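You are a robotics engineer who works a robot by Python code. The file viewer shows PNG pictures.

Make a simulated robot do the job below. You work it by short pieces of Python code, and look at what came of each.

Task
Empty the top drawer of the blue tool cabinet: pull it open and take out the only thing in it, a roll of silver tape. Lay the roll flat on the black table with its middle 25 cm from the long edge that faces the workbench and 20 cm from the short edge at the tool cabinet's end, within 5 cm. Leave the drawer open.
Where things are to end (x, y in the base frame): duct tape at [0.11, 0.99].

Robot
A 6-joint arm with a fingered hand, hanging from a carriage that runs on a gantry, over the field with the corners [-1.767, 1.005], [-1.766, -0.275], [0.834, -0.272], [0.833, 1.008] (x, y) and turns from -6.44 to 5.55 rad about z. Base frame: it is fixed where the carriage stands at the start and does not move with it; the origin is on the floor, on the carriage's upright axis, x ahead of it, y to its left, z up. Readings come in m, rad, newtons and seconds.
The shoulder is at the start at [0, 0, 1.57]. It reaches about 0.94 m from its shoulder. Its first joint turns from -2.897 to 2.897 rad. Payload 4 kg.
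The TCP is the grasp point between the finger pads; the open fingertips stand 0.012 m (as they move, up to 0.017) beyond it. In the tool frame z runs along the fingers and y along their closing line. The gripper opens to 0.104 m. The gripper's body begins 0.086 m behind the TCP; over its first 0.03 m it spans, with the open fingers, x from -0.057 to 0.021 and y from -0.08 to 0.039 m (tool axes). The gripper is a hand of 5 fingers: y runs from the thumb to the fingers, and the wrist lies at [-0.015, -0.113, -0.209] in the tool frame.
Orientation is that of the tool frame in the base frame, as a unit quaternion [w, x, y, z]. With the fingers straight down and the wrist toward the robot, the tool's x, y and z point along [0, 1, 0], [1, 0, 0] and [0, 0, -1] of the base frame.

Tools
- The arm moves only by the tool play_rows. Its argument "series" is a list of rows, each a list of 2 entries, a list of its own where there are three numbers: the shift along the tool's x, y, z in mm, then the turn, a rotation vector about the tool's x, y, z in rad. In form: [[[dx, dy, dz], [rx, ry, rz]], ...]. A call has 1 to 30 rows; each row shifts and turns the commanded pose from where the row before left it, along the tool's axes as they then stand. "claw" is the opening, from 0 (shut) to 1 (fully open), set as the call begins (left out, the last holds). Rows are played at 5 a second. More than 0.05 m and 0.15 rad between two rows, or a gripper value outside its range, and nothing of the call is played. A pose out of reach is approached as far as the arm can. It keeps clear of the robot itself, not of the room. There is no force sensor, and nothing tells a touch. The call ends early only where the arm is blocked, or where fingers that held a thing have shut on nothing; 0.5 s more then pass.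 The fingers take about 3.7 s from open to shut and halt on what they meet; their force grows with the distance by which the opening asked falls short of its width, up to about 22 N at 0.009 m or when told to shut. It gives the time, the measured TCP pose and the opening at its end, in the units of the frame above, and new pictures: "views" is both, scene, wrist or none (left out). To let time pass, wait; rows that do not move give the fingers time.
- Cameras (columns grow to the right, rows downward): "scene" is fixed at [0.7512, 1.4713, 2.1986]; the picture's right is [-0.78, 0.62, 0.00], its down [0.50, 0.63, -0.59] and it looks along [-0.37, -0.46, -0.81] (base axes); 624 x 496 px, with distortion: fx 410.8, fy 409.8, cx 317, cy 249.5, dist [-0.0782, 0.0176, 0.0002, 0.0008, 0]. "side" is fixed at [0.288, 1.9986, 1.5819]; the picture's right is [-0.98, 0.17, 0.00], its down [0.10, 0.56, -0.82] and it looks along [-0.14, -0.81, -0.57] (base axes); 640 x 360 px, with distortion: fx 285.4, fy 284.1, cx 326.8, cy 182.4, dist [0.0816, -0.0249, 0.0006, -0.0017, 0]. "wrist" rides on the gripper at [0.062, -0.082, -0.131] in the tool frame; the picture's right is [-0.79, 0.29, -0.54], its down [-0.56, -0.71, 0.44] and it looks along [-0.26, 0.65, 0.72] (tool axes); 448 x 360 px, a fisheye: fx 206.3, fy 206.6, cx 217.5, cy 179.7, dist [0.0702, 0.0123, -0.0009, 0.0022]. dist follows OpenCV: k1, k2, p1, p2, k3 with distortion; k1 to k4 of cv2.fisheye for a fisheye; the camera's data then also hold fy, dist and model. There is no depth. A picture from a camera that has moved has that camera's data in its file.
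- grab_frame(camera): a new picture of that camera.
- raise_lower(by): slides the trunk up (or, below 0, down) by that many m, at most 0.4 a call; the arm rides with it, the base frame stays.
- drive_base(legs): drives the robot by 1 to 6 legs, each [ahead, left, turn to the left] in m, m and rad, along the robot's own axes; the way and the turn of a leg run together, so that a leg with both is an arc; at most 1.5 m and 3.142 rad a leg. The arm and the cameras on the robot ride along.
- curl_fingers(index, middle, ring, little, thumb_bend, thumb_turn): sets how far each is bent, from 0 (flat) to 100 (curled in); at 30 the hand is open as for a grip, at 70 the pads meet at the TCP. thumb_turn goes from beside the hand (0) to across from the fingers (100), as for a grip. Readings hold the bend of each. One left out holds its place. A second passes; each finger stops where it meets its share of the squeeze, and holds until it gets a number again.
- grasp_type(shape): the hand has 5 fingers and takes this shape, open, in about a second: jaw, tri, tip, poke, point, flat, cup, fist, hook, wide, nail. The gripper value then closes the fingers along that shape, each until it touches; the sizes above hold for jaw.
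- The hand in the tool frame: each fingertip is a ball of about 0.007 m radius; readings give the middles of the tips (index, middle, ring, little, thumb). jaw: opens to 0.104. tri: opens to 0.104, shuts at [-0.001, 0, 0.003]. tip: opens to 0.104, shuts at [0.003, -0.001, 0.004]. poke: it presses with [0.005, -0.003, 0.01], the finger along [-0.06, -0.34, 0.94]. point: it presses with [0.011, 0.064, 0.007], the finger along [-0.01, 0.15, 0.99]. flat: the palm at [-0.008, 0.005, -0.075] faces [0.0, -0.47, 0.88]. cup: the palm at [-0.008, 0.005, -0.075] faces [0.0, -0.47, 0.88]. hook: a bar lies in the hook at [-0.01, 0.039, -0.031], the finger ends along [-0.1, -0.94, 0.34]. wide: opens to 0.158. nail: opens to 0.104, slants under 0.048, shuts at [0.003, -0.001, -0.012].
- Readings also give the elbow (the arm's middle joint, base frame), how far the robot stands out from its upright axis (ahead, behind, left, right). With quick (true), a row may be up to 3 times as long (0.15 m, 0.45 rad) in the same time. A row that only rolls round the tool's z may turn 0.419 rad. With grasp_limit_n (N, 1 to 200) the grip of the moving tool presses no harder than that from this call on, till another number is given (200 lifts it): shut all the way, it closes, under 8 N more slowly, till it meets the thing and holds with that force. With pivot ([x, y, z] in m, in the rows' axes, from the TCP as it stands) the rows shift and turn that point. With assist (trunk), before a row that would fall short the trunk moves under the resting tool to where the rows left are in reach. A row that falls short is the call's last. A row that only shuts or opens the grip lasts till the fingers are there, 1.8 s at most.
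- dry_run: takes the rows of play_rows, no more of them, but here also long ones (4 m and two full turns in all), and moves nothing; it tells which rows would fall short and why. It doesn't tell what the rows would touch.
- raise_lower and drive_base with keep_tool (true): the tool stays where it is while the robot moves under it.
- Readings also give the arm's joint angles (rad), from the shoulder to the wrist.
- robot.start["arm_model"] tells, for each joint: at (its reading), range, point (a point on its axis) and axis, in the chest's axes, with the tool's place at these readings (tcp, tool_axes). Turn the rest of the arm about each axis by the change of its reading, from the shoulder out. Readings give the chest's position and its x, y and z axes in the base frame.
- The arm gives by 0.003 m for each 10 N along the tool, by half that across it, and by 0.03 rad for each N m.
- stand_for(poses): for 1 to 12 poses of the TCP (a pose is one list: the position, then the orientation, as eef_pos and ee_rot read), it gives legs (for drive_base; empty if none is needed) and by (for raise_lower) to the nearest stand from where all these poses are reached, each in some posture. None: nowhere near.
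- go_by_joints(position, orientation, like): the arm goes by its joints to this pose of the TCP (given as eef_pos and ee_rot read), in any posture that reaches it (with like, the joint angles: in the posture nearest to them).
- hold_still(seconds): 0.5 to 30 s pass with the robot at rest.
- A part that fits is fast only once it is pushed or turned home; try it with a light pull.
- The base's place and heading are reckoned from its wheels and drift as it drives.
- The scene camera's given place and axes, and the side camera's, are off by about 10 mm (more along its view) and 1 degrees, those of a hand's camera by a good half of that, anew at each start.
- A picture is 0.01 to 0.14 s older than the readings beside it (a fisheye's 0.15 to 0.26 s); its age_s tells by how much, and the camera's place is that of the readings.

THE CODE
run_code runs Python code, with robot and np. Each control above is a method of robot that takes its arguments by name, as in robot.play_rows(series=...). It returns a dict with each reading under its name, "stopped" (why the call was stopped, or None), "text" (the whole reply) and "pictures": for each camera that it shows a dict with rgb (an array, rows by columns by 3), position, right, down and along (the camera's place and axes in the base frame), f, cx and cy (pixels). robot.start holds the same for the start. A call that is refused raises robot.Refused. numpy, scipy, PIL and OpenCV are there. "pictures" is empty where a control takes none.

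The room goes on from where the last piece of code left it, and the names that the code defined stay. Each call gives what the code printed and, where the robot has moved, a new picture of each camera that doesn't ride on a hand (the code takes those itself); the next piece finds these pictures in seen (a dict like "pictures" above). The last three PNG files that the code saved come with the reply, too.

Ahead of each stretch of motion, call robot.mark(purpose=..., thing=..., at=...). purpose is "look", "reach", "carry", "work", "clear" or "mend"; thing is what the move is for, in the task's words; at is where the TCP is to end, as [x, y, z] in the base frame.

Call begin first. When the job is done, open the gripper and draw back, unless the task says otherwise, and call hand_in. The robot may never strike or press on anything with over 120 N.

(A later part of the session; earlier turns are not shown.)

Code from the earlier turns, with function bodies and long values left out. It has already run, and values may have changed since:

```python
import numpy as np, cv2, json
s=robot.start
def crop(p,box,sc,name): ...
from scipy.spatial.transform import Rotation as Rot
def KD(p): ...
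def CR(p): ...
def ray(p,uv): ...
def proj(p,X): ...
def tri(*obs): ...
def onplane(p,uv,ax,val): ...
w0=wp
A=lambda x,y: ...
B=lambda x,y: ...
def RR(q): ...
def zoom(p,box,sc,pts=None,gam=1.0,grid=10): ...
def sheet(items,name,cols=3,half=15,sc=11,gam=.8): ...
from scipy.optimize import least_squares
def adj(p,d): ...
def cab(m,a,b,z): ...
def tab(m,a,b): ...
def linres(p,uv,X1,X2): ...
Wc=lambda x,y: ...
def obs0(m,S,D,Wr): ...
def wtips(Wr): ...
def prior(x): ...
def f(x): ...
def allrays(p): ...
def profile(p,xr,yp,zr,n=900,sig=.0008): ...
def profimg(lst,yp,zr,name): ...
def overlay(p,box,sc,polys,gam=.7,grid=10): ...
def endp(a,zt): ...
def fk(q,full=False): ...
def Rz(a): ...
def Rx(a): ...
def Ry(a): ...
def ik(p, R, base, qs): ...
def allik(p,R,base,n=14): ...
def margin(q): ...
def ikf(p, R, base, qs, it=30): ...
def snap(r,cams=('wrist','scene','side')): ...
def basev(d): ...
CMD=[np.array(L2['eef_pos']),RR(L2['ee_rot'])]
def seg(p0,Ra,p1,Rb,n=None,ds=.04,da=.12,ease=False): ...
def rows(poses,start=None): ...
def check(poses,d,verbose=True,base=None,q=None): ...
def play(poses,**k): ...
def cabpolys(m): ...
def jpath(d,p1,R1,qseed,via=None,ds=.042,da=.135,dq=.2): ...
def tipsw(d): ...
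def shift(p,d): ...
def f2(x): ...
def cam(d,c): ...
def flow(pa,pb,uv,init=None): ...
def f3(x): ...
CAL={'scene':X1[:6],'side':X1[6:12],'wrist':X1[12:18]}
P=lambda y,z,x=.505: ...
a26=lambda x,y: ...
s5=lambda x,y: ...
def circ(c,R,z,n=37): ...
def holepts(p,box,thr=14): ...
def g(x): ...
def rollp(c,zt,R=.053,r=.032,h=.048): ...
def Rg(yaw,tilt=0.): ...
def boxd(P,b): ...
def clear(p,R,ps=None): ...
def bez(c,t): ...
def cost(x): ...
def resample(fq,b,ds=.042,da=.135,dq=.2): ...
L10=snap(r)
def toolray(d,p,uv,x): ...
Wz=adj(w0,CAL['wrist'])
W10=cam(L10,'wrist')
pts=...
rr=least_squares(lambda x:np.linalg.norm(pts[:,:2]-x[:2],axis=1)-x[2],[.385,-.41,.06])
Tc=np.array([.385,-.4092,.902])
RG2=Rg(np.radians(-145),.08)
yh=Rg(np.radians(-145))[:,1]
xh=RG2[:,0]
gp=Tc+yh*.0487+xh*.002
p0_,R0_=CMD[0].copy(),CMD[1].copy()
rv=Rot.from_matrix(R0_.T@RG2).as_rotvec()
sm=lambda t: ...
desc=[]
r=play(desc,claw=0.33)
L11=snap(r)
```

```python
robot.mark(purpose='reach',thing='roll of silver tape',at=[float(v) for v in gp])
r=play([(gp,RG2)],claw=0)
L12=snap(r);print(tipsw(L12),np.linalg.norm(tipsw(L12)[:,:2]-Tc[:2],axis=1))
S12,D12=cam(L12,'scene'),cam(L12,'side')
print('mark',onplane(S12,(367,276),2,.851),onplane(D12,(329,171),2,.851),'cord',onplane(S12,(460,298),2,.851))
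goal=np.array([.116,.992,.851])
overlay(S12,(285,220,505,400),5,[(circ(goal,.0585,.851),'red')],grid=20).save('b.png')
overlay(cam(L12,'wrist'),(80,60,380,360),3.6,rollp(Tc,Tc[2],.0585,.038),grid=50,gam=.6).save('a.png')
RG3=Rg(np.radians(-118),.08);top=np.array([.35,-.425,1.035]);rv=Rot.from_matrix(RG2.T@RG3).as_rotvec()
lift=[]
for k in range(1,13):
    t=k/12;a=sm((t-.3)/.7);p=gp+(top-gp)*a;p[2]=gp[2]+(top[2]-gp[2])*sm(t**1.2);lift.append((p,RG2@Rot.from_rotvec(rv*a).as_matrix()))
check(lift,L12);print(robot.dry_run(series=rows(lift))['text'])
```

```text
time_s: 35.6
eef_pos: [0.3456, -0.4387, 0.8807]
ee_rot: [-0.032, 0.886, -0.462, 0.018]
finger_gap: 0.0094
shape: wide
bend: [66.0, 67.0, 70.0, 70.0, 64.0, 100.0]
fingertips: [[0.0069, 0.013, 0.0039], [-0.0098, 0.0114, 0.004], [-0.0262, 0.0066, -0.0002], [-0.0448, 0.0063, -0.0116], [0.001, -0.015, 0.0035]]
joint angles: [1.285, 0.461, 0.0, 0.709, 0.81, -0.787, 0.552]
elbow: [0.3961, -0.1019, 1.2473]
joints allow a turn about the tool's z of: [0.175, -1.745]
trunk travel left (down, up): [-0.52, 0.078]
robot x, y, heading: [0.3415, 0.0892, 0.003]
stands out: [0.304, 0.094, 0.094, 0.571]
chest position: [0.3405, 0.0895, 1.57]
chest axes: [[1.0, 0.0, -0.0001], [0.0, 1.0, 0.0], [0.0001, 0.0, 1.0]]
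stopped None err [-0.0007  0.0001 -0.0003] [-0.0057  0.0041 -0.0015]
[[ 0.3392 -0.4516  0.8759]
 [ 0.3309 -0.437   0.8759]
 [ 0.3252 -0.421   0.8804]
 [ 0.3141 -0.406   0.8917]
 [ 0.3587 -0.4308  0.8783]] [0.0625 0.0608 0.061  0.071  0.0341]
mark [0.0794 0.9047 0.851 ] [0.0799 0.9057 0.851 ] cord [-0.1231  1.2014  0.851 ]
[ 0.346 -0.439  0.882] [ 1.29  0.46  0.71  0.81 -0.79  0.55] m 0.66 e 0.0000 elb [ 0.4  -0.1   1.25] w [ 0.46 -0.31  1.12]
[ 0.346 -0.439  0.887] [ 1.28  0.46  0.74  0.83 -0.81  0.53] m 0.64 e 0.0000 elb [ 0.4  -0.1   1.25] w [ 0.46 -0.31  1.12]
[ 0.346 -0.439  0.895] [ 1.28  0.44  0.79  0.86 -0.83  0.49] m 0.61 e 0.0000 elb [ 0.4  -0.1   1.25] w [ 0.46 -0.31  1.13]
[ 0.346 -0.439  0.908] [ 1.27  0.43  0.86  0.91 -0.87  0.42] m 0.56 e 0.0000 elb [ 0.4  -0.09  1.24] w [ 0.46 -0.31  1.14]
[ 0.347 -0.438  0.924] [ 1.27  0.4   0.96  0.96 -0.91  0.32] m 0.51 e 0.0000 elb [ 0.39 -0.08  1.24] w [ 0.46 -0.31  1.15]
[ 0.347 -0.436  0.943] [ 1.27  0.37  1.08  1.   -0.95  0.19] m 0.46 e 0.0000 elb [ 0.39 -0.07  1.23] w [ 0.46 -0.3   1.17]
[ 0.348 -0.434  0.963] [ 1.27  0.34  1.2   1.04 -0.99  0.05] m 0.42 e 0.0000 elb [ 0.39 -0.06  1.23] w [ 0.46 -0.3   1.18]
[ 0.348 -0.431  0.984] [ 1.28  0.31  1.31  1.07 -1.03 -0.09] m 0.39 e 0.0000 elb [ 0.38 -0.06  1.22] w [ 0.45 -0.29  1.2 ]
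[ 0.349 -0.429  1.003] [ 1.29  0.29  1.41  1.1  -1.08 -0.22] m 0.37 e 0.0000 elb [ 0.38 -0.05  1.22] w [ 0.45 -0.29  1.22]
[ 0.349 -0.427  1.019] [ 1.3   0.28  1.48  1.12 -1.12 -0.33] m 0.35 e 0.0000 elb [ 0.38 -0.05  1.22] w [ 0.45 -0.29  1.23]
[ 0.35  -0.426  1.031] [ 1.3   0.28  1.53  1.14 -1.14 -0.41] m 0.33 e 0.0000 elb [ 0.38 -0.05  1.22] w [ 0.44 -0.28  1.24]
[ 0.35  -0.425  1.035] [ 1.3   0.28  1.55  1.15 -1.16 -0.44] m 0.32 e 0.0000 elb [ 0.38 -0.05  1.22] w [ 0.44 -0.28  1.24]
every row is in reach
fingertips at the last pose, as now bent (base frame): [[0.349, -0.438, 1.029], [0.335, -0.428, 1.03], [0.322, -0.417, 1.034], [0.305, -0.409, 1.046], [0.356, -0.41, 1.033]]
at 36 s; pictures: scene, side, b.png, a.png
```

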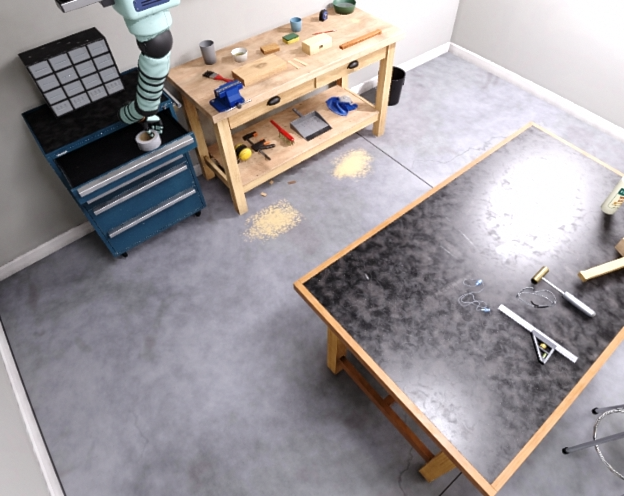

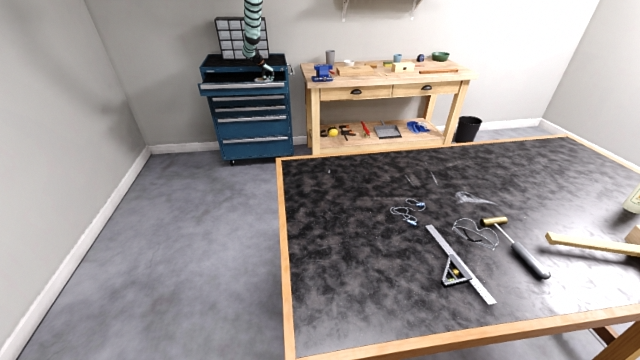

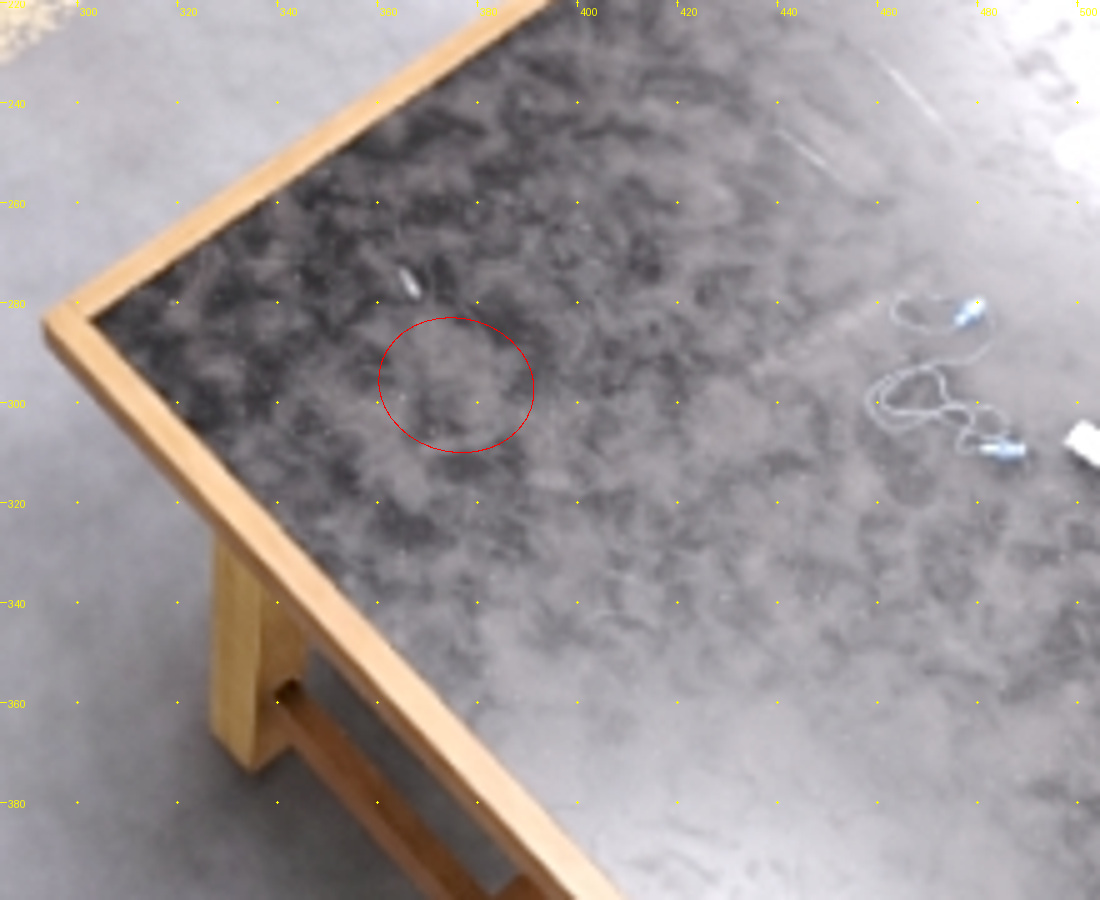

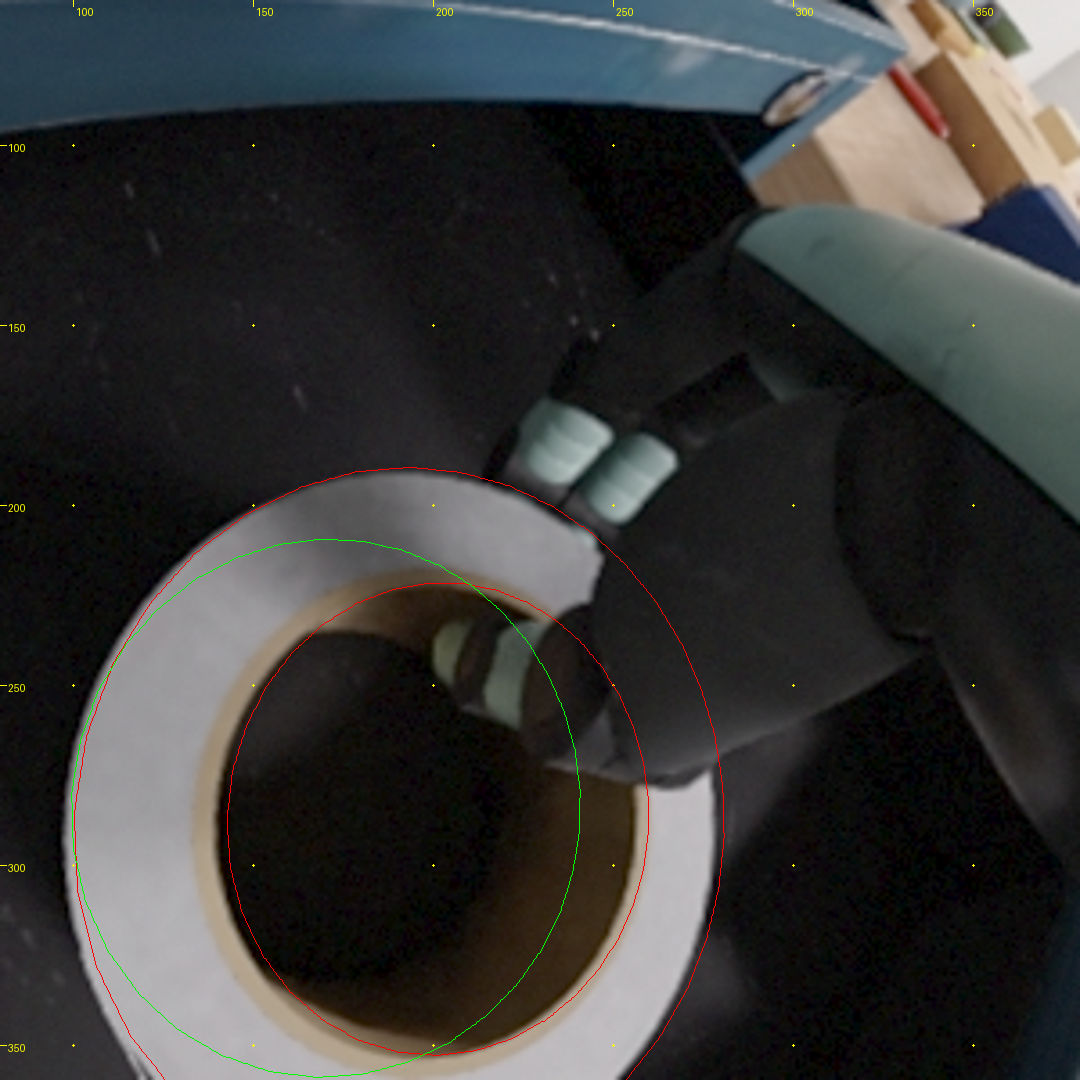

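```python
robot.mark(purpose='carry',thing='roll of silver tape',at=[float(v) for v in top])
r=play(lift)
L13=snap(r)
def heldpolys(d,ref=L12):
    Ra,Rb=RR(ref['ee_rot']),RR(d['ee_rot'])
    return [((np.array(pl)-ref['eef_pos'])@Ra@Rb.T+d['eef_pos'],c) for pl,c in rollp(Tc,Tc[2],.0585,.038)]
overlay(cam(L13,'wrist'),(80,60,380,360),3.6,heldpolys(L13),grid=50,gam=.6).save('a.png')
overlay(cam(L13,'side'),(225,25,305,105),12,heldpolys(L13),grid=20).save('b.png')
```

```text
time_s: 38.4
eef_pos: [0.3484, -0.4233, 1.0338]
ee_rot: [-0.036, 0.969, -0.243, 0.009]
finger_gap: 0.0085
shape: wide
bend: [66.0, 67.0, 70.0, 70.0, 64.0, 100.0]
fingertips: [[0.0069, 0.013, 0.0039], [-0.0098, 0.0114, 0.004], [-0.0262, 0.0066, -0.0002], [-0.0448, 0.0063, -0.0116], [0.001, -0.015, 0.0035]]
joint angles: [1.304, 0.272, 0.0, 1.552, 1.143, -1.15, -0.436]
elbow: [0.3778, -0.0416, 1.2195]
joints allow a turn about the tool's z of: [0.175, -0.175]
trunk travel left (down, up): [-0.52, 0.078]
robot x, y, heading: [0.3415, 0.0892, 0.003]
stands out: [0.304, 0.094, 0.094, 0.561]
chest position: [0.3405, 0.0896, 1.57]
chest axes: [[1.0, 0.0, 0.0], [0.0, 1.0, 0.0001], [0.0, -0.0001, 1.0]]
stopped None err [-0.0016  0.0017 -0.0012] [-0.005   0.0028 -0.0027]
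at 38 s; pictures: scene, side, a.png, b.png
```

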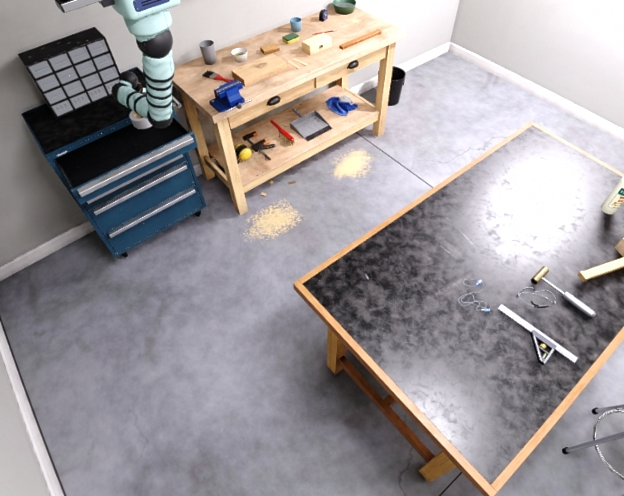

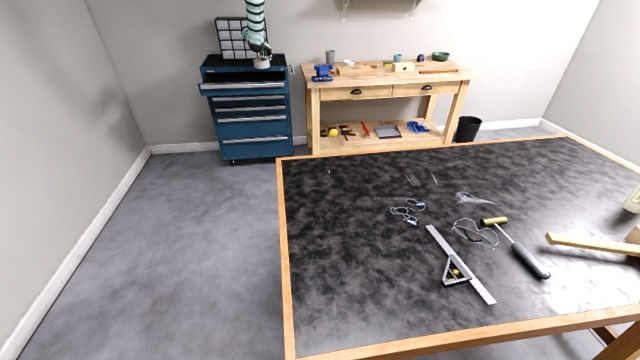

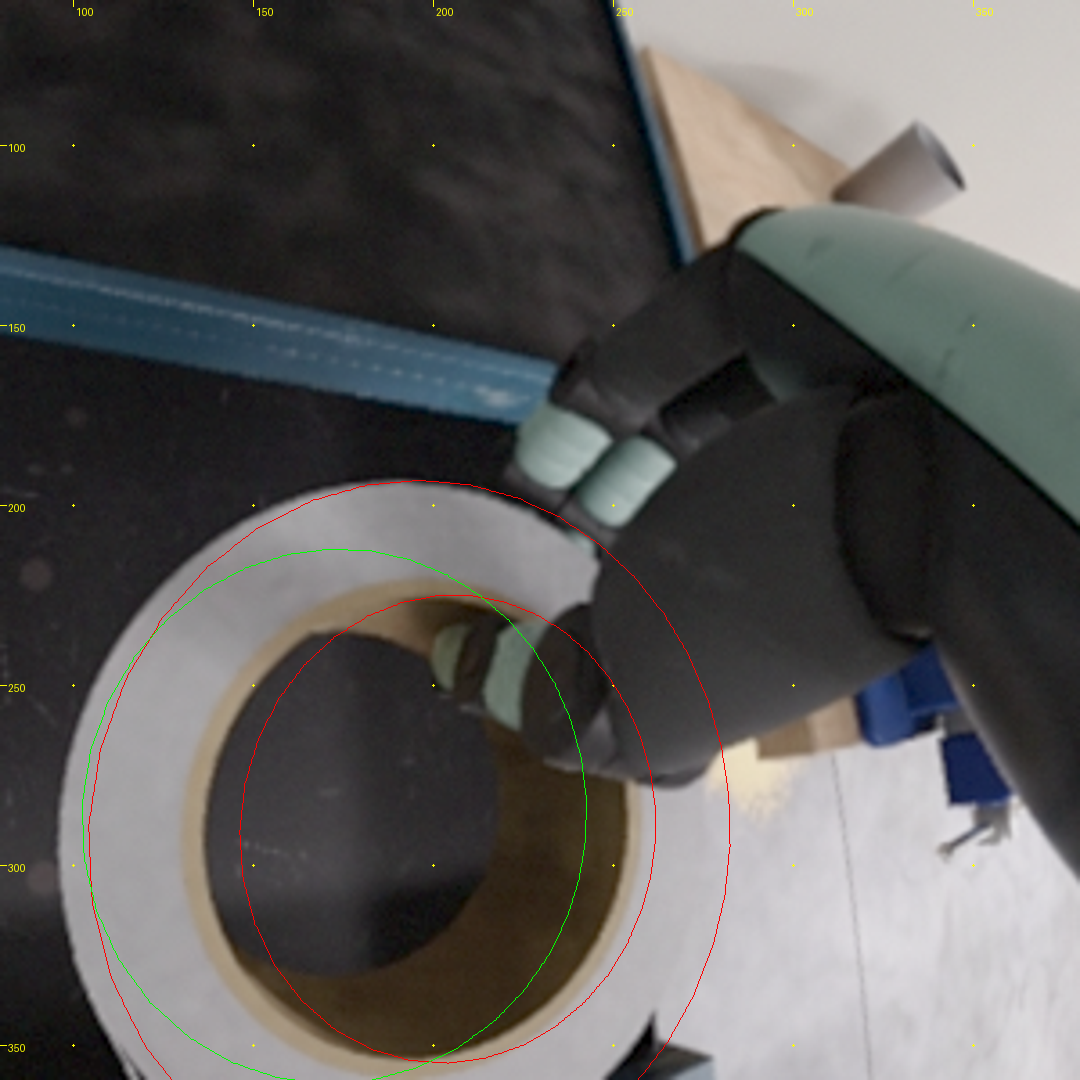

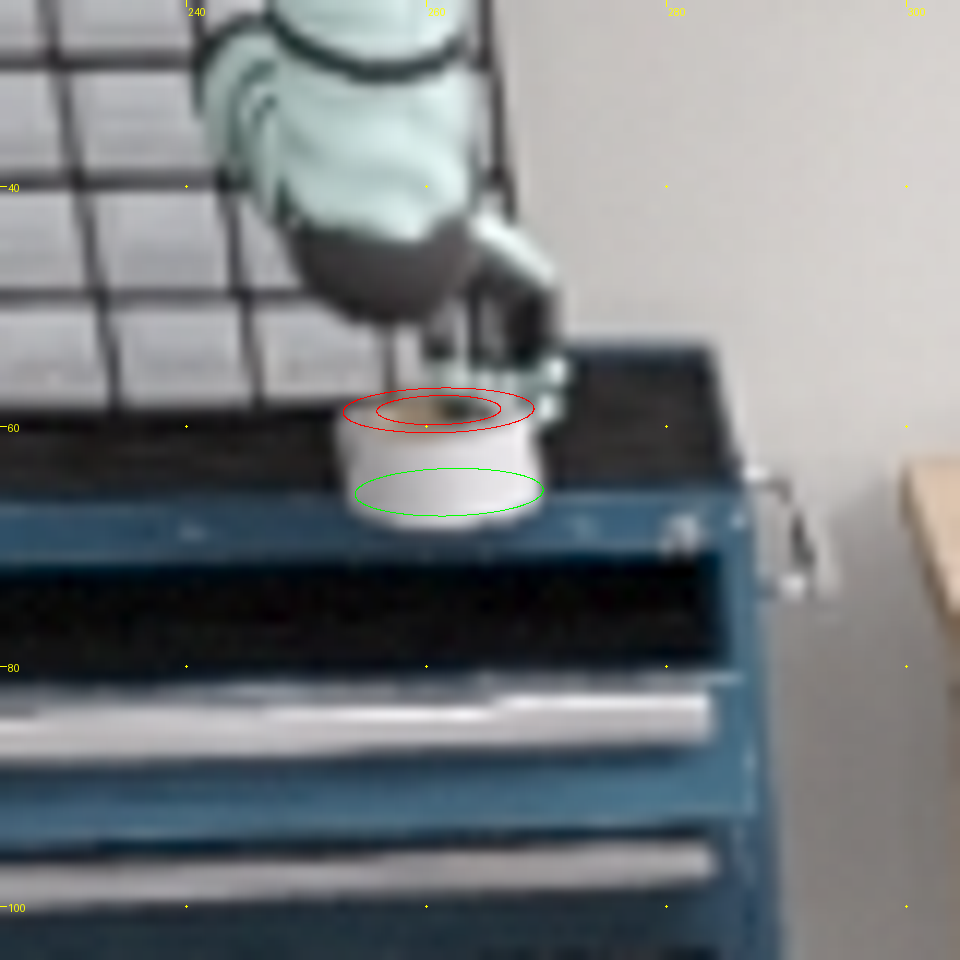

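```python
rc=heldpolys(L13)[0][0][:-1].mean(0);b=np.array(L13['chest position'])[:2];th=np.radians(-102)
bend_=goal[:2]-(Rz(th)[:2,:2]@(rc[:2]-b))
V=lambda t:np.array([[np.sin(t),-(1-np.cos(t))],[1-np.cos(t),np.sin(t)]])/t
al=np.linalg.solve(V(th),bend_-b);print(rc,bend_,al)
for u in np.linspace(.1,1,10):
    bb=b+V(th*u)@al*u;print(bb,bb+Rz(th*u)[:2,:2]@(rc[:2]-b))
tcp_end=np.r_[bend_+Rz(th)[:2,:2]@(CMD[0][:2]-b),.88]
robot.mark(purpose='carry',thing='roll of silver tape',at=[float(v) for v in tcp_end])
r=robot.drive_base(legs=[[float(al[0]),float(al[1]),float(th)]]);print(r['text'],r['stopped'])
L14=snap(r)
overlay(cam(L14,'wrist'),(0,0,448,360),2.6,heldpolys(L14),grid=50,gam=.6).save('a.png')
overlay(cam(L14,'side'),(250,70,400,220),7,heldpolys(L14),grid=20).save('b.png')
overlay(cam(L14,'scene'),(280,180,450,330),6,heldpolys(L14),grid=20).save('c.png')
```

```text
[ 0.3702 -0.3792  1.0551] [0.5807 0.9236] [-0.5692  0.815 ]
[0.2911 0.1757] [ 0.2373 -0.2909]
[0.2578 0.2692] [ 0.1222 -0.1805]
[0.2415 0.3672] [ 0.0284 -0.0515]
[0.2428 0.4664] [-0.041   0.0921]
[0.2617 0.5639] [-0.0839  0.2458]
[0.2976 0.6565] [-0.0989  0.4046]
[0.3492 0.7412] [-0.0856  0.5635]
[0.4151 0.8155] [-0.0443  0.7176]
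[0.4931 0.8769] [0.0236 0.862 ]
[0.5807 0.9236] [0.116 0.992]
time_s: 43.6
eef_pos: [0.0728, 1.0144, 1.0348]
ee_rot: [0.016, -0.428, 0.903, -0.035]
finger_gap: 0.0092
shape: wide
bend: [66.0, 67.0, 70.0, 70.0, 64.0, 100.0]
fingertips: [[0.0074, 0.0129, 0.0043], [-0.0098, 0.0114, 0.004], [-0.0262, 0.0066, -0.0002], [-0.0448, 0.0063, -0.0116], [0.001, -0.015, 0.0035]]
joint angles: [1.304, 0.274, 0.0, 1.552, 1.147, -1.154, -0.44]
elbow: [0.4417, 0.913, 1.2168]
trunk travel left (down, up): [-0.52, 0.078]
robot x, y, heading: [0.5792, 0.9219, -1.768]
stands out: [0.304, 0.094, 0.094, 0.561]
chest position: [0.5786, 0.9241, 1.5695]
chest axes: [[-0.1943, -0.9809, 0.0], [0.9809, -0.1943, 0.0001], [0.0, 0.0, 1.0]]
cut short: leg 1 None
at 44 s; pictures: scene, side, a.png, b.png, c.png
```

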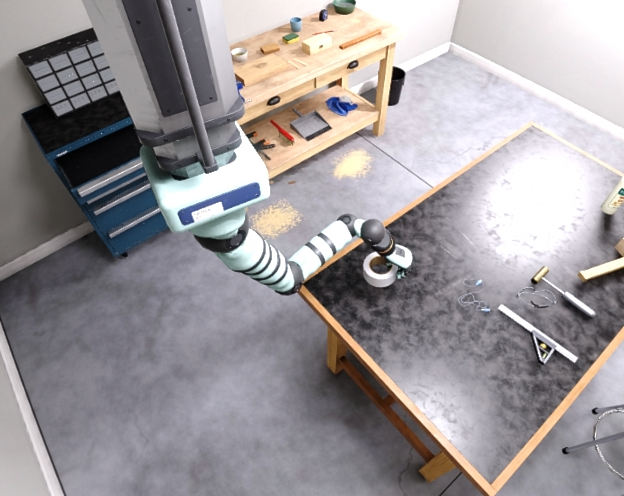

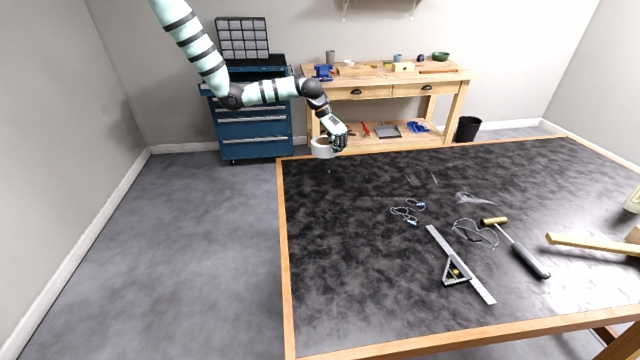

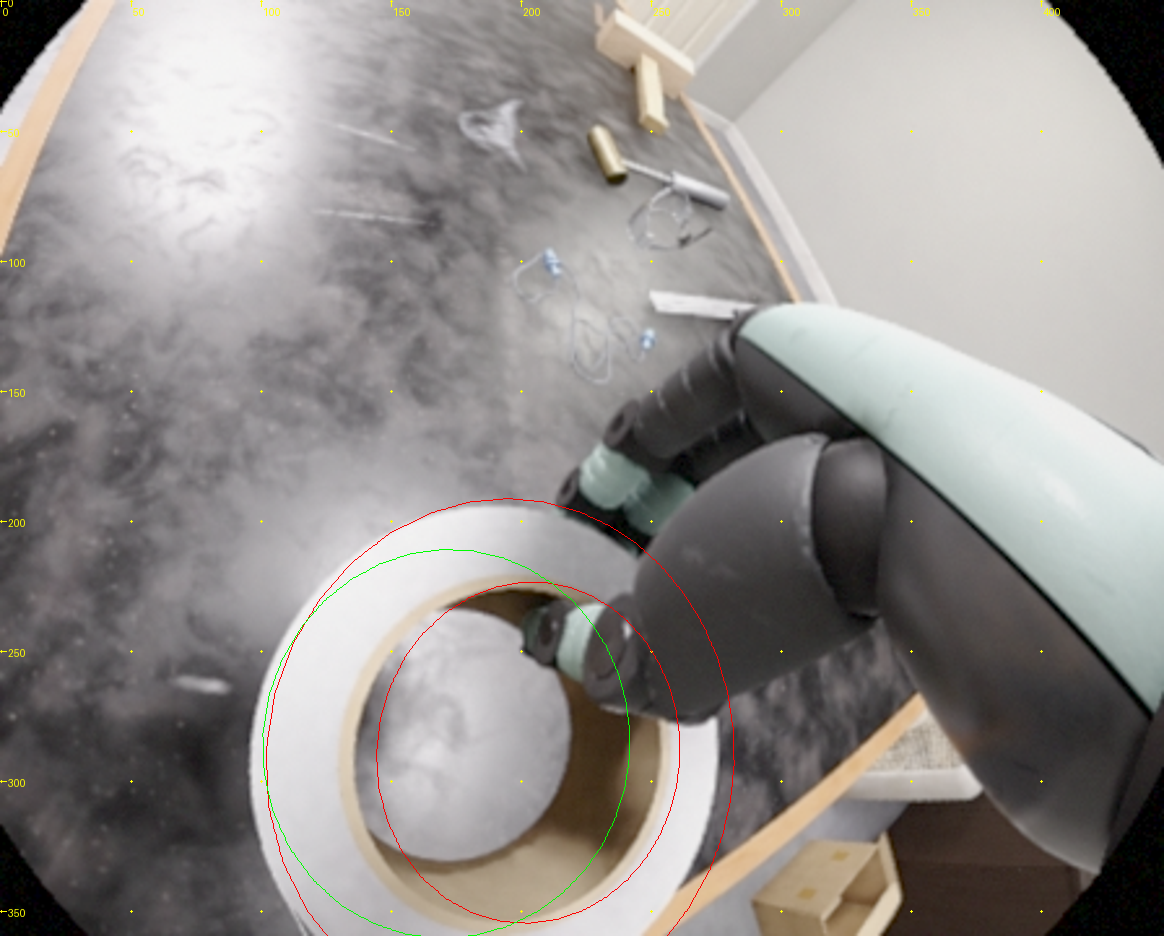

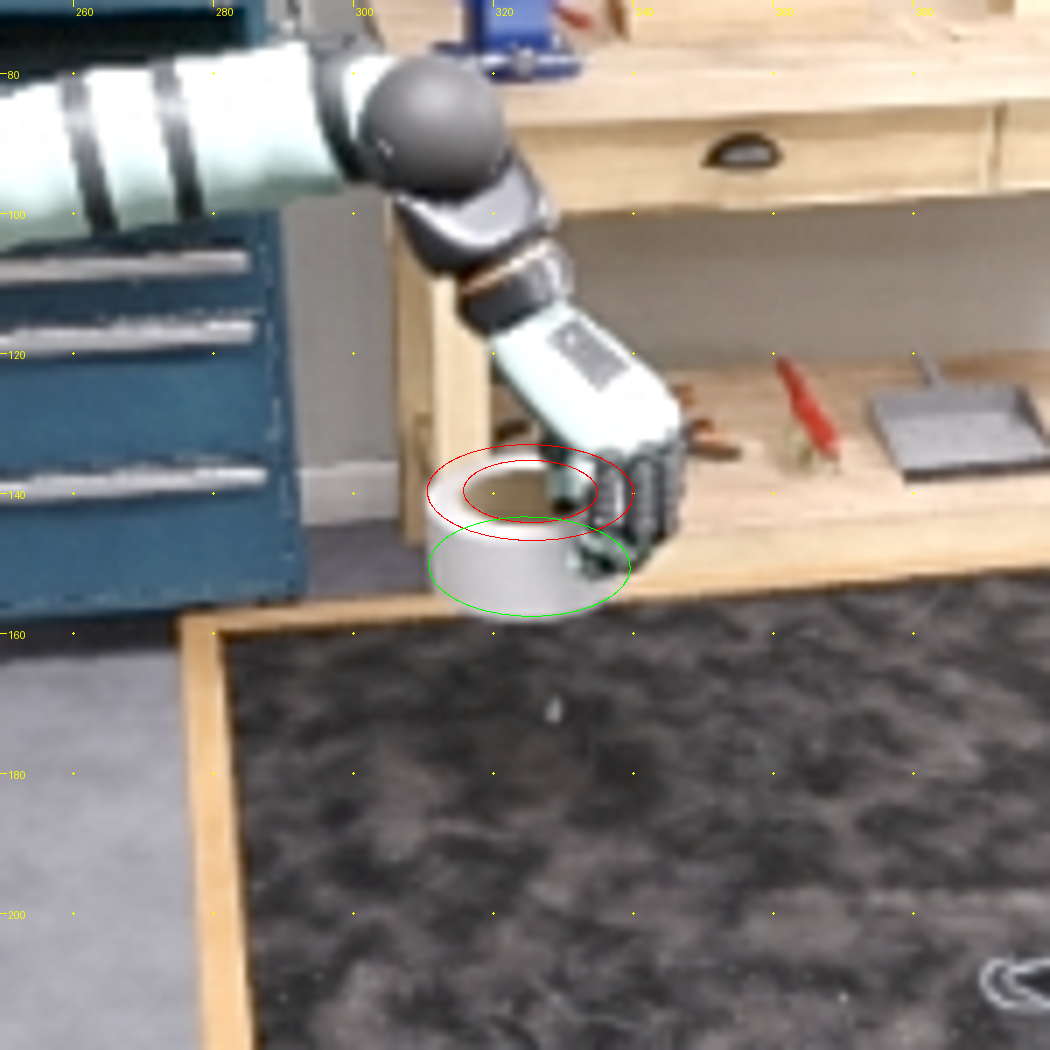

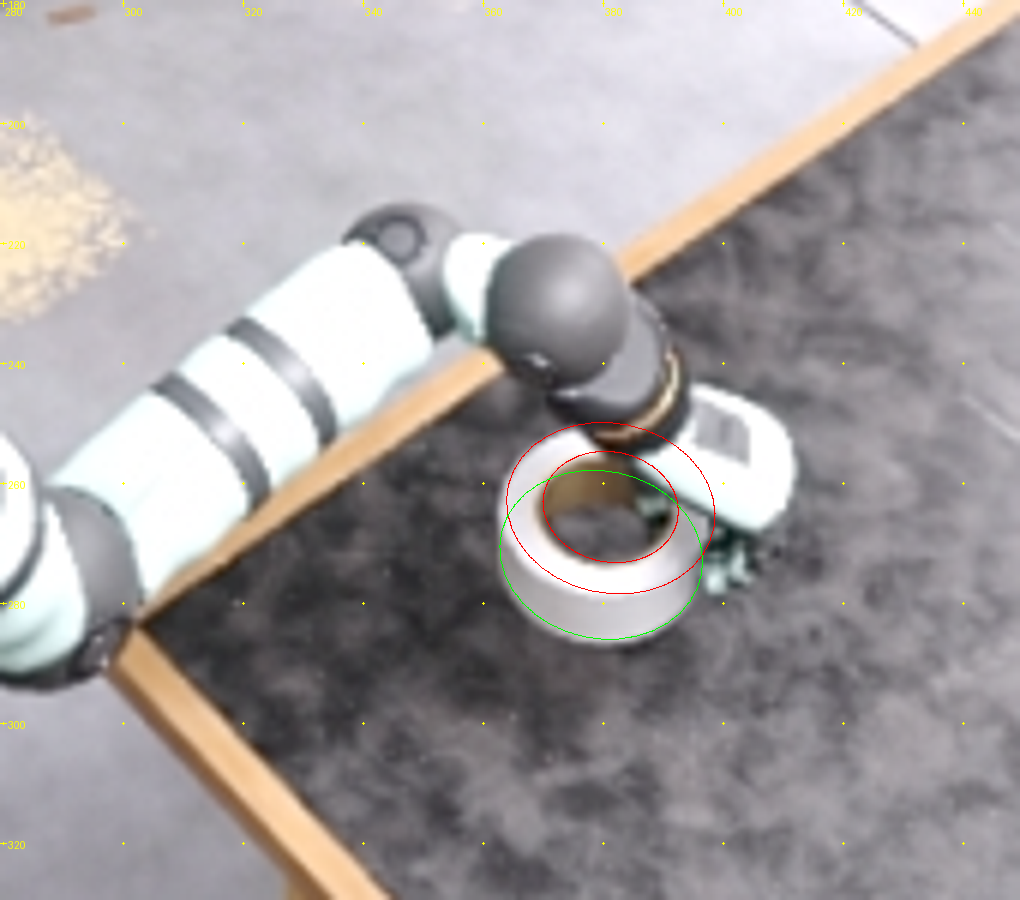

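```python
W14,S14,D14=cam(L14,'wrist'),cam(L14,'scene'),cam(L14,'side')
print(tri((W14,a26(202,685)),(D14,(328.7,171)),(S12,(366.6,276.3))))
print(tri((W14,a26(553,263)),(S12,(478.7,282))),tri((W14,a26(647,341)),(S12,(485.6,309.3))))
def fitroll(p,outer,inner,c0):
    def g(x):
        n=np.array([x[3],x[4],1.]);n/=np.linalg.norm(n);r_=[]
        for pts,R in((outer,.0585),(inner,x[5])):
            for uv in pts:
                o,d=ray(p,uv);X=o+d*((x[:3]-o)@n)/(d@n);r_.append(np.linalg.norm(X-x[:3])-R)
        return r_+[x[3]*.003,x[4]*.003]
    r_=least_squares(g,np.r_[c0,0,0,.038]);return r_.x,np.std(r_.fun)
rc=heldpolys(L14)[0][0][:-1].mean(0);print(rc)
print(fitroll(W14,[a26(*u) for u in[(251,760),(262,680),(320,592),(400,531),(500,505),(560,513),(719,740),(702,840),(296,915)]],[a26(*u) for u in[(355,755),(385,665),(470,595),(520,589),(661,740),(630,850),(500,917),(400,880)]],rc))
print('side/scene hole',tri((D14,(250+529/7-.5,70+494/7-.5)),(S14,(280+606/6-.5,180+511/6-.5))))
```

```text
(array([0.0792, 0.9013, 0.8472]), [0.0016, 0.0015, 0.0017])
(array([-0.2353,  1.2025,  0.8543]), [0.0021, 0.0021]) (array([-0.1599,  1.2942,  0.8517]), [0.0012, 0.0012])
[0.1118 0.9845 1.0563]
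(array([ 0.1126,  0.9814,  1.0507,  0.0567, -0.0623,  0.0381]), np.float64(0.00037011943544921154))
side/scene hole (array([0.1133, 0.9836, 1.0531]), [0.001, 0.001])
at 44 s; pictures: none, as the robot has not moved
```

```python
CMD[0],CMD[1]=np.array(L14['eef_pos']),RR(L14['ee_rot'])
rc=np.array([.113,.9825,1.052]);n=np.array([.047,-.047,1.]);n/=np.linalg.norm(n)
rv=np.cross(n,[0,0,1.]);tgt=np.array([.114,.992,.849+.048-.0005])
down=[];N=15
for k in range(1,N+1):
    t=k/N;a=sm(t/.7);c_=rc+(tgt-rc)*a;c_[2]=rc[2]+(tgt[2]-rc[2])*(1-sm((1-t)**1.25));Q=Rot.from_rotvec(rv*a).as_matrix()
    down.append((c_+Q@(CMD[0]-rc),Q@CMD[1]))
b14=np.r_[L14['chest position'],-1.7663]
check(down,L14,base=b14);dr=robot.dry_run(series=rows(down))['text'];print(dr)
if dr.startswith('every'):
    robot.mark(purpose='carry',thing='roll of silver tape',at=[float(v) for v in down[-1][0]])
    r=play(down)
    L15=snap(r);rp=rollp(tgt,.897,.0585,.038)
    overlay(cam(L15,'wrist'),(0,0,448,360),2.6,rp,grid=50,gam=.8).save('a.png')
    overlay(cam(L15,'side'),(290,140,370,210),13,[],grid=20).save('b.png')
    overlay(cam(L15,'side'),(290,140,370,210),13,rp,grid=20).save('c.png')
```

```text
[0.073 1.015 1.032] [ 1.3   0.27  1.54  1.13 -1.15 -0.42] m 0.34 e 0.0000 elb [0.61 0.79 1.22] w [0.68 0.55 1.24]
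[0.073 1.015 1.023] [ 1.31  0.26  1.53  1.07 -1.15 -0.36] m 0.40 e 0.0000 elb [0.61 0.8  1.22] w [0.68 0.56 1.23]
[0.073 1.016 1.011] [ 1.33  0.25  1.5   0.99 -1.13 -0.28] m 0.48 e 0.0000 elb [0.61 0.8  1.21] w [0.67 0.56 1.22]
[0.073 1.017 0.996] [ 1.34  0.24  1.47  0.89 -1.12 -0.2 ] m 0.58 e 0.0000 elb [0.61 0.8  1.21] w [0.66 0.56 1.21]
[0.074 1.018 0.979] [ 1.36  0.23  1.43  0.79 -1.09 -0.11] m 0.67 e 0.0000 elb [0.6  0.81 1.21] w [0.66 0.56 1.19]
[0.074 1.02  0.962] [ 1.38  0.22  1.38  0.71 -1.06 -0.03] m 0.76 e 0.0000 elb [0.6  0.81 1.21] w [0.65 0.56 1.18]
[0.074 1.021 0.944] [ 1.4   0.22  1.32  0.63 -1.03  0.04] m 0.84 e 0.0000 elb [0.6  0.81 1.21] w [0.64 0.56 1.17]
[0.074 1.022 0.928] [ 1.41  0.23  1.26  0.57 -0.99  0.1 ] m 0.90 e 0.0000 elb [0.6  0.8  1.21] w [0.64 0.56 1.16]
[0.075 1.023 0.913] [ 1.42  0.24  1.21  0.52 -0.96  0.14] m 0.95 e 0.0000 elb [0.6  0.8  1.21] w [0.63 0.56 1.14]
[0.075 1.023 0.901] [ 1.43  0.24  1.16  0.48 -0.92  0.18] m 0.98 e 0.0000 elb [0.6  0.8  1.21] w [0.63 0.56 1.14]
[0.075 1.023 0.891] [ 1.43  0.25  1.11  0.46 -0.89  0.2 ] m 1.01 e 0.0000 elb [0.6  0.8  1.21] w [0.63 0.56 1.13]
[0.075 1.023 0.884] [ 1.44  0.26  1.08  0.44 -0.87  0.22] m 1.02 e 0.0000 elb [0.6  0.79 1.22] w [0.63 0.56 1.12]
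[0.075 1.023 0.879] [ 1.44  0.26  1.06  0.43 -0.85  0.23] m 1.02 e 0.0000 elb [0.6  0.79 1.22] w [0.63 0.56 1.12]
[0.075 1.023 0.876] [ 1.44  0.27  1.05  0.43 -0.84  0.24] m 1.01 e 0.0000 elb [0.6  0.79 1.22] w [0.63 0.56 1.12]
[0.075 1.023 0.876] [ 1.44  0.27  1.04  0.43 -0.84  0.24] m 1.01 e 0.0000 elb [0.6  0.79 1.22] w [0.63 0.56 1.12]
every row is in reach
fingertips at the last pose, as now bent (base frame): [[0.062, 1.024, 0.87], [0.073, 1.037, 0.87], [0.086, 1.047, 0.875], [0.097, 1.063, 0.886], [0.087, 1.013, 0.875]]
time_s: 46.7
eef_pos: [0.0738, 1.0233, 0.8789]
ee_rot: [0.028, -0.428, 0.901, -0.062]
finger_gap: 0.0096
shape: wide
bend: [67.0, 68.0, 70.0, 70.0, 64.0, 100.0]
fingertips: [[0.0071, 0.0116, 0.0035], [-0.01, 0.0104, 0.0039], [-0.0262, 0.0066, -0.0002], [-0.0448, 0.0063, -0.0116], [0.001, -0.015, 0.0035]]
joint angles: [1.435, 0.264, 0.0, 1.054, 0.436, -0.843, 0.229]
elbow: [0.4423, 0.932, 1.2176]
joints allow a turn about the tool's z of: [0.698, -1.222]
trunk travel left (down, up): [-0.52, 0.078]
robot x, y, heading: [0.5795, 0.922, -1.768]
stands out: [0.304, 0.094, 0.094, 0.566]
chest position: [0.5788, 0.9243, 1.5696]
chest axes: [[-0.1945, -0.9809, -0.0001], [0.9809, -0.1945, -0.0001], [0.0001, -0.0001, 1.0]]
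stopped None err [-0.0009  0.0003  0.0029] [0.0082 0.0021 0.0018]
at 47 s; pictures: scene, side, a.png, b.png, c.png
```

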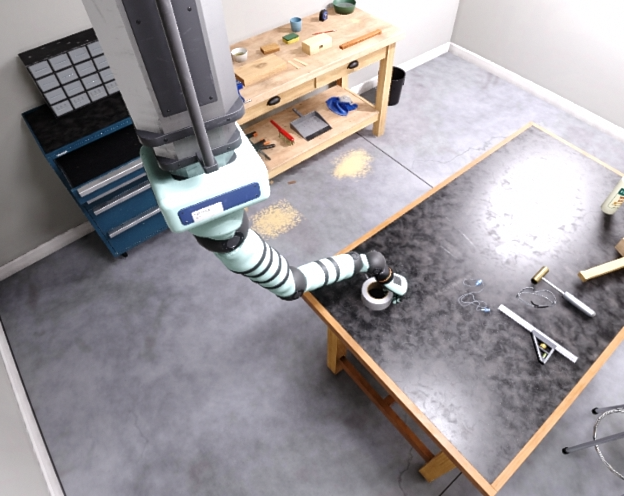

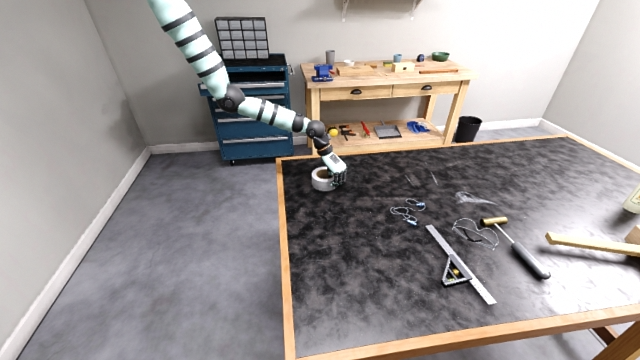

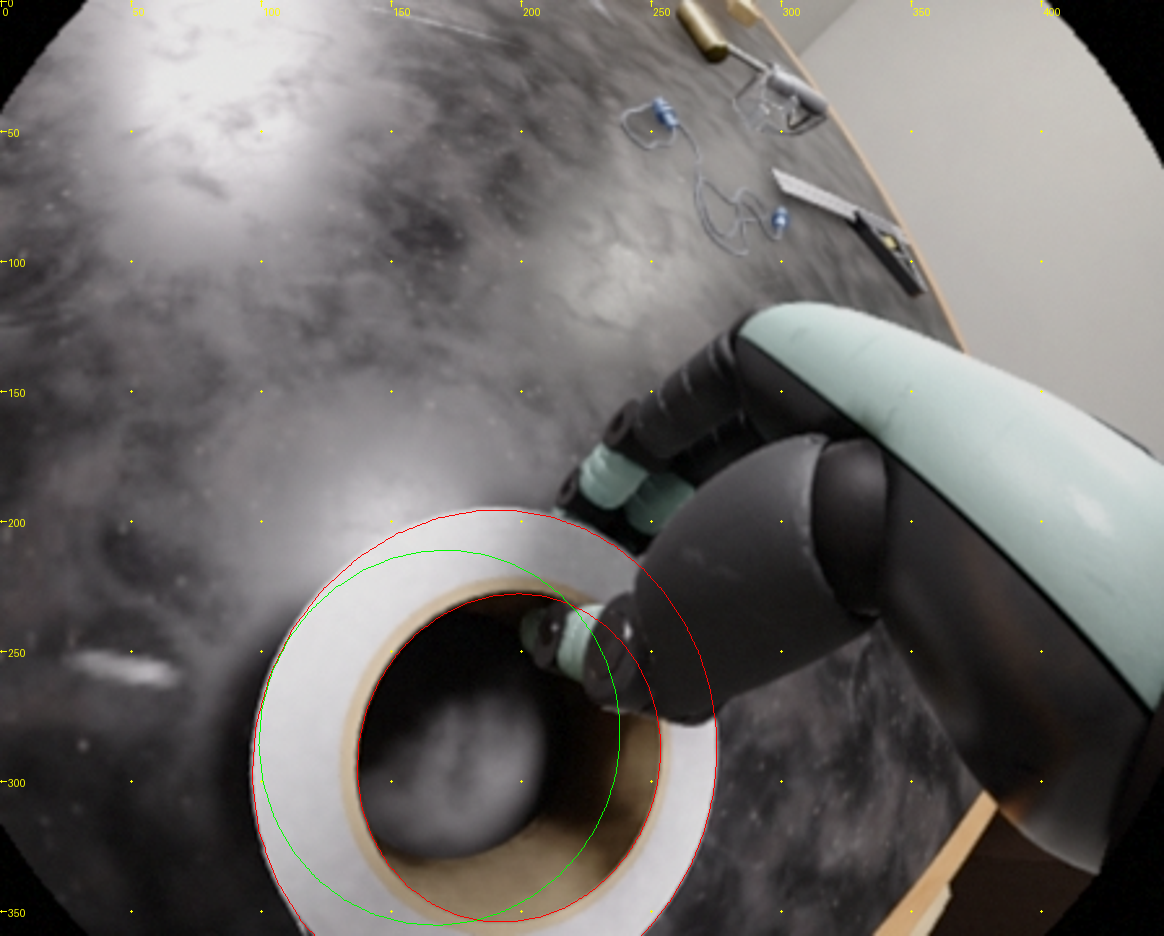

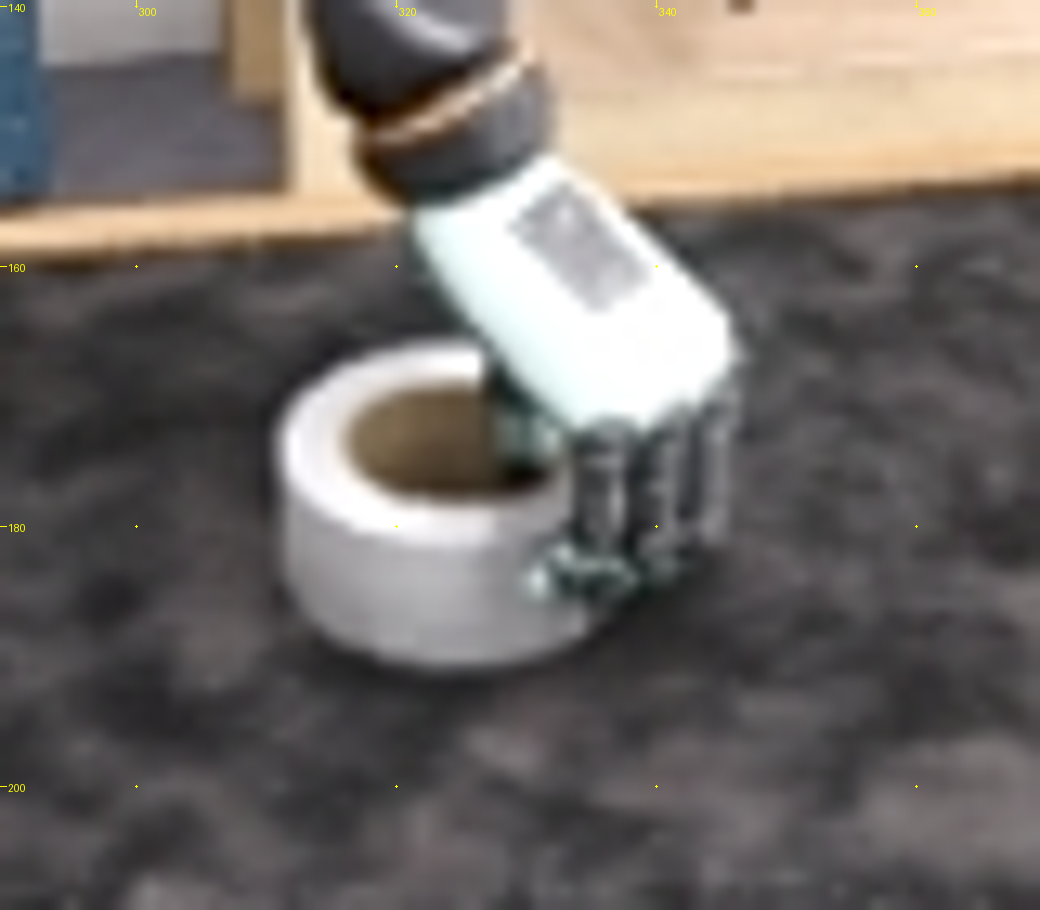

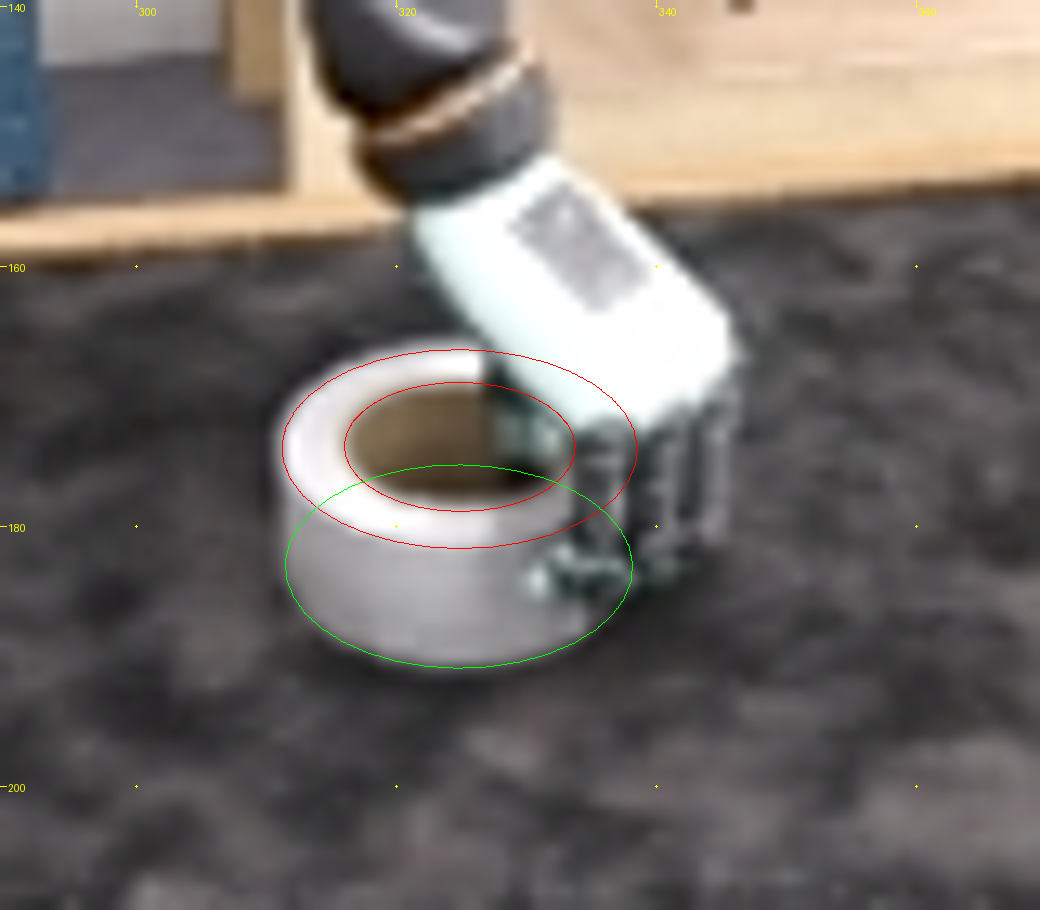

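```python
p0_,R0_=CMD[0].copy(),CMD[1].copy();endp_=p0_+[.03,-.015,.17]
R1_=Rz(.3)@R0_@Rx(-.12);rv=Rot.from_matrix(R0_.T@R1_).as_rotvec();up=[]
for k in range(1,12):
    t=k/11;a=sm((t-.33)/.67);p=p0_+(endp_-p0_)*a;p[2]=p0_[2]+.17*sm(t);up.append((p,R0_@Rot.from_rotvec(rv*a).as_matrix()))
dr=robot.dry_run(series=rows(up))['text'];print(dr)
robot.mark(purpose='clear',thing='roll of silver tape',at=[float(v) for v in endp_])
r=play([(p0_,R0_)],claw=.33)
if dr.startswith('every') and r['finger_gap']>.04:
    r=play(up,claw=1)
L16=snap(r);rp=rollp(tgt,.897,.0585,.038)
overlay(cam(L16,'wrist'),(0,0,448,360),2.4,rp,grid=50,gam=.8).save('a.png')
overlay(cam(L16,'scene'),(280,200,450,340),6,rp,grid=20).save('b.png')
zoom(L16['pics']['side'],(180,0,400,210),5,grid=20,gam=.7).save('c.png')
```

```text
every row is in reach
fingertips at the last pose, as now bent (base frame): [[0.091, 1.006, 1.043], [0.099, 1.021, 1.042], [0.108, 1.034, 1.045], [0.115, 1.052, 1.057], [0.119, 1.002, 1.043]]
time_s: 48.6
eef_pos: [0.0757, 1.0225, 0.8759]
ee_rot: [0.029, -0.427, 0.901, -0.065]
finger_gap: 0.0517
shape: wide
bend: [50.0, 50.0, 50.0, 50.0, 50.0, 100.0]
fingertips: [[0.0085, 0.0335, 0.0041], [-0.0092, 0.0337, 0.0041], [-0.0282, 0.0333, -0.0008], [-0.0503, 0.0329, -0.0122], [-0.0012, -0.0345, 0.0032]]
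joint angles: [1.438, 0.267, 0.0, 1.044, 0.429, -0.84, 0.232]
elbow: [0.4423, 0.9338, 1.2163]
joints allow a turn about the tool's z of: [0.698, -1.222]
trunk travel left (down, up): [-0.52, 0.078]
robot x, y, heading: [0.5794, 0.922, -1.768]
stands out: [0.304, 0.094, 0.094, 0.574]
chest position: [0.5788, 0.9242, 1.5695]
chest axes: [[-0.1945, -0.9809, 0.0], [0.9809, -0.1945, 0.0], [0.0, 0.0, 1.0]]
stopped None err [ 0.001  -0.0005 -0.0001] [ 0.0037 -0.0024 -0.    ]
time_s: 51.1
eef_pos: [0.1074, 1.0088, 1.0454]
ee_rot: [0.005, -0.558, 0.829, -0.012]
finger_gap: 0.1548
shape: wide
bend: [12.0, 14.0, 10.0, 0.0, 0.0, 96.0]
fingertips: [[0.0143, 0.0843, -0.017], [-0.0095, 0.0851, -0.0156], [-0.0344, 0.0859, -0.0199], [-0.0608, 0.0779, -0.0401], [0.0002, -0.0848, -0.0137]]
joint angles: [1.408, 0.068, 0.0, 1.819, 0.641, -1.234, -0.319]
elbow: [0.5126, 0.9247, 1.1976]
joints allow a turn about the tool's z of: [0.0, 0.0]
trunk travel left (down, up): [-0.52, 0.078]
robot x, y, heading: [0.5794, 0.922, -1.768]
stands out: [0.304, 0.094, 0.094, 0.577]
chest position: [0.579, 0.9242, 1.5695]
chest axes: [[-0.1945, -0.9809, -0.0001], [0.9809, -0.1945, 0.0002], [-0.0002, -0.0001, 1.0]]
stopped None err [ 0.0027  0.0008 -0.0006] [ 0.0014 -0.0033 -0.0001]
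at 51 s; pictures: scene, side, a.png, b.png, c.png
```

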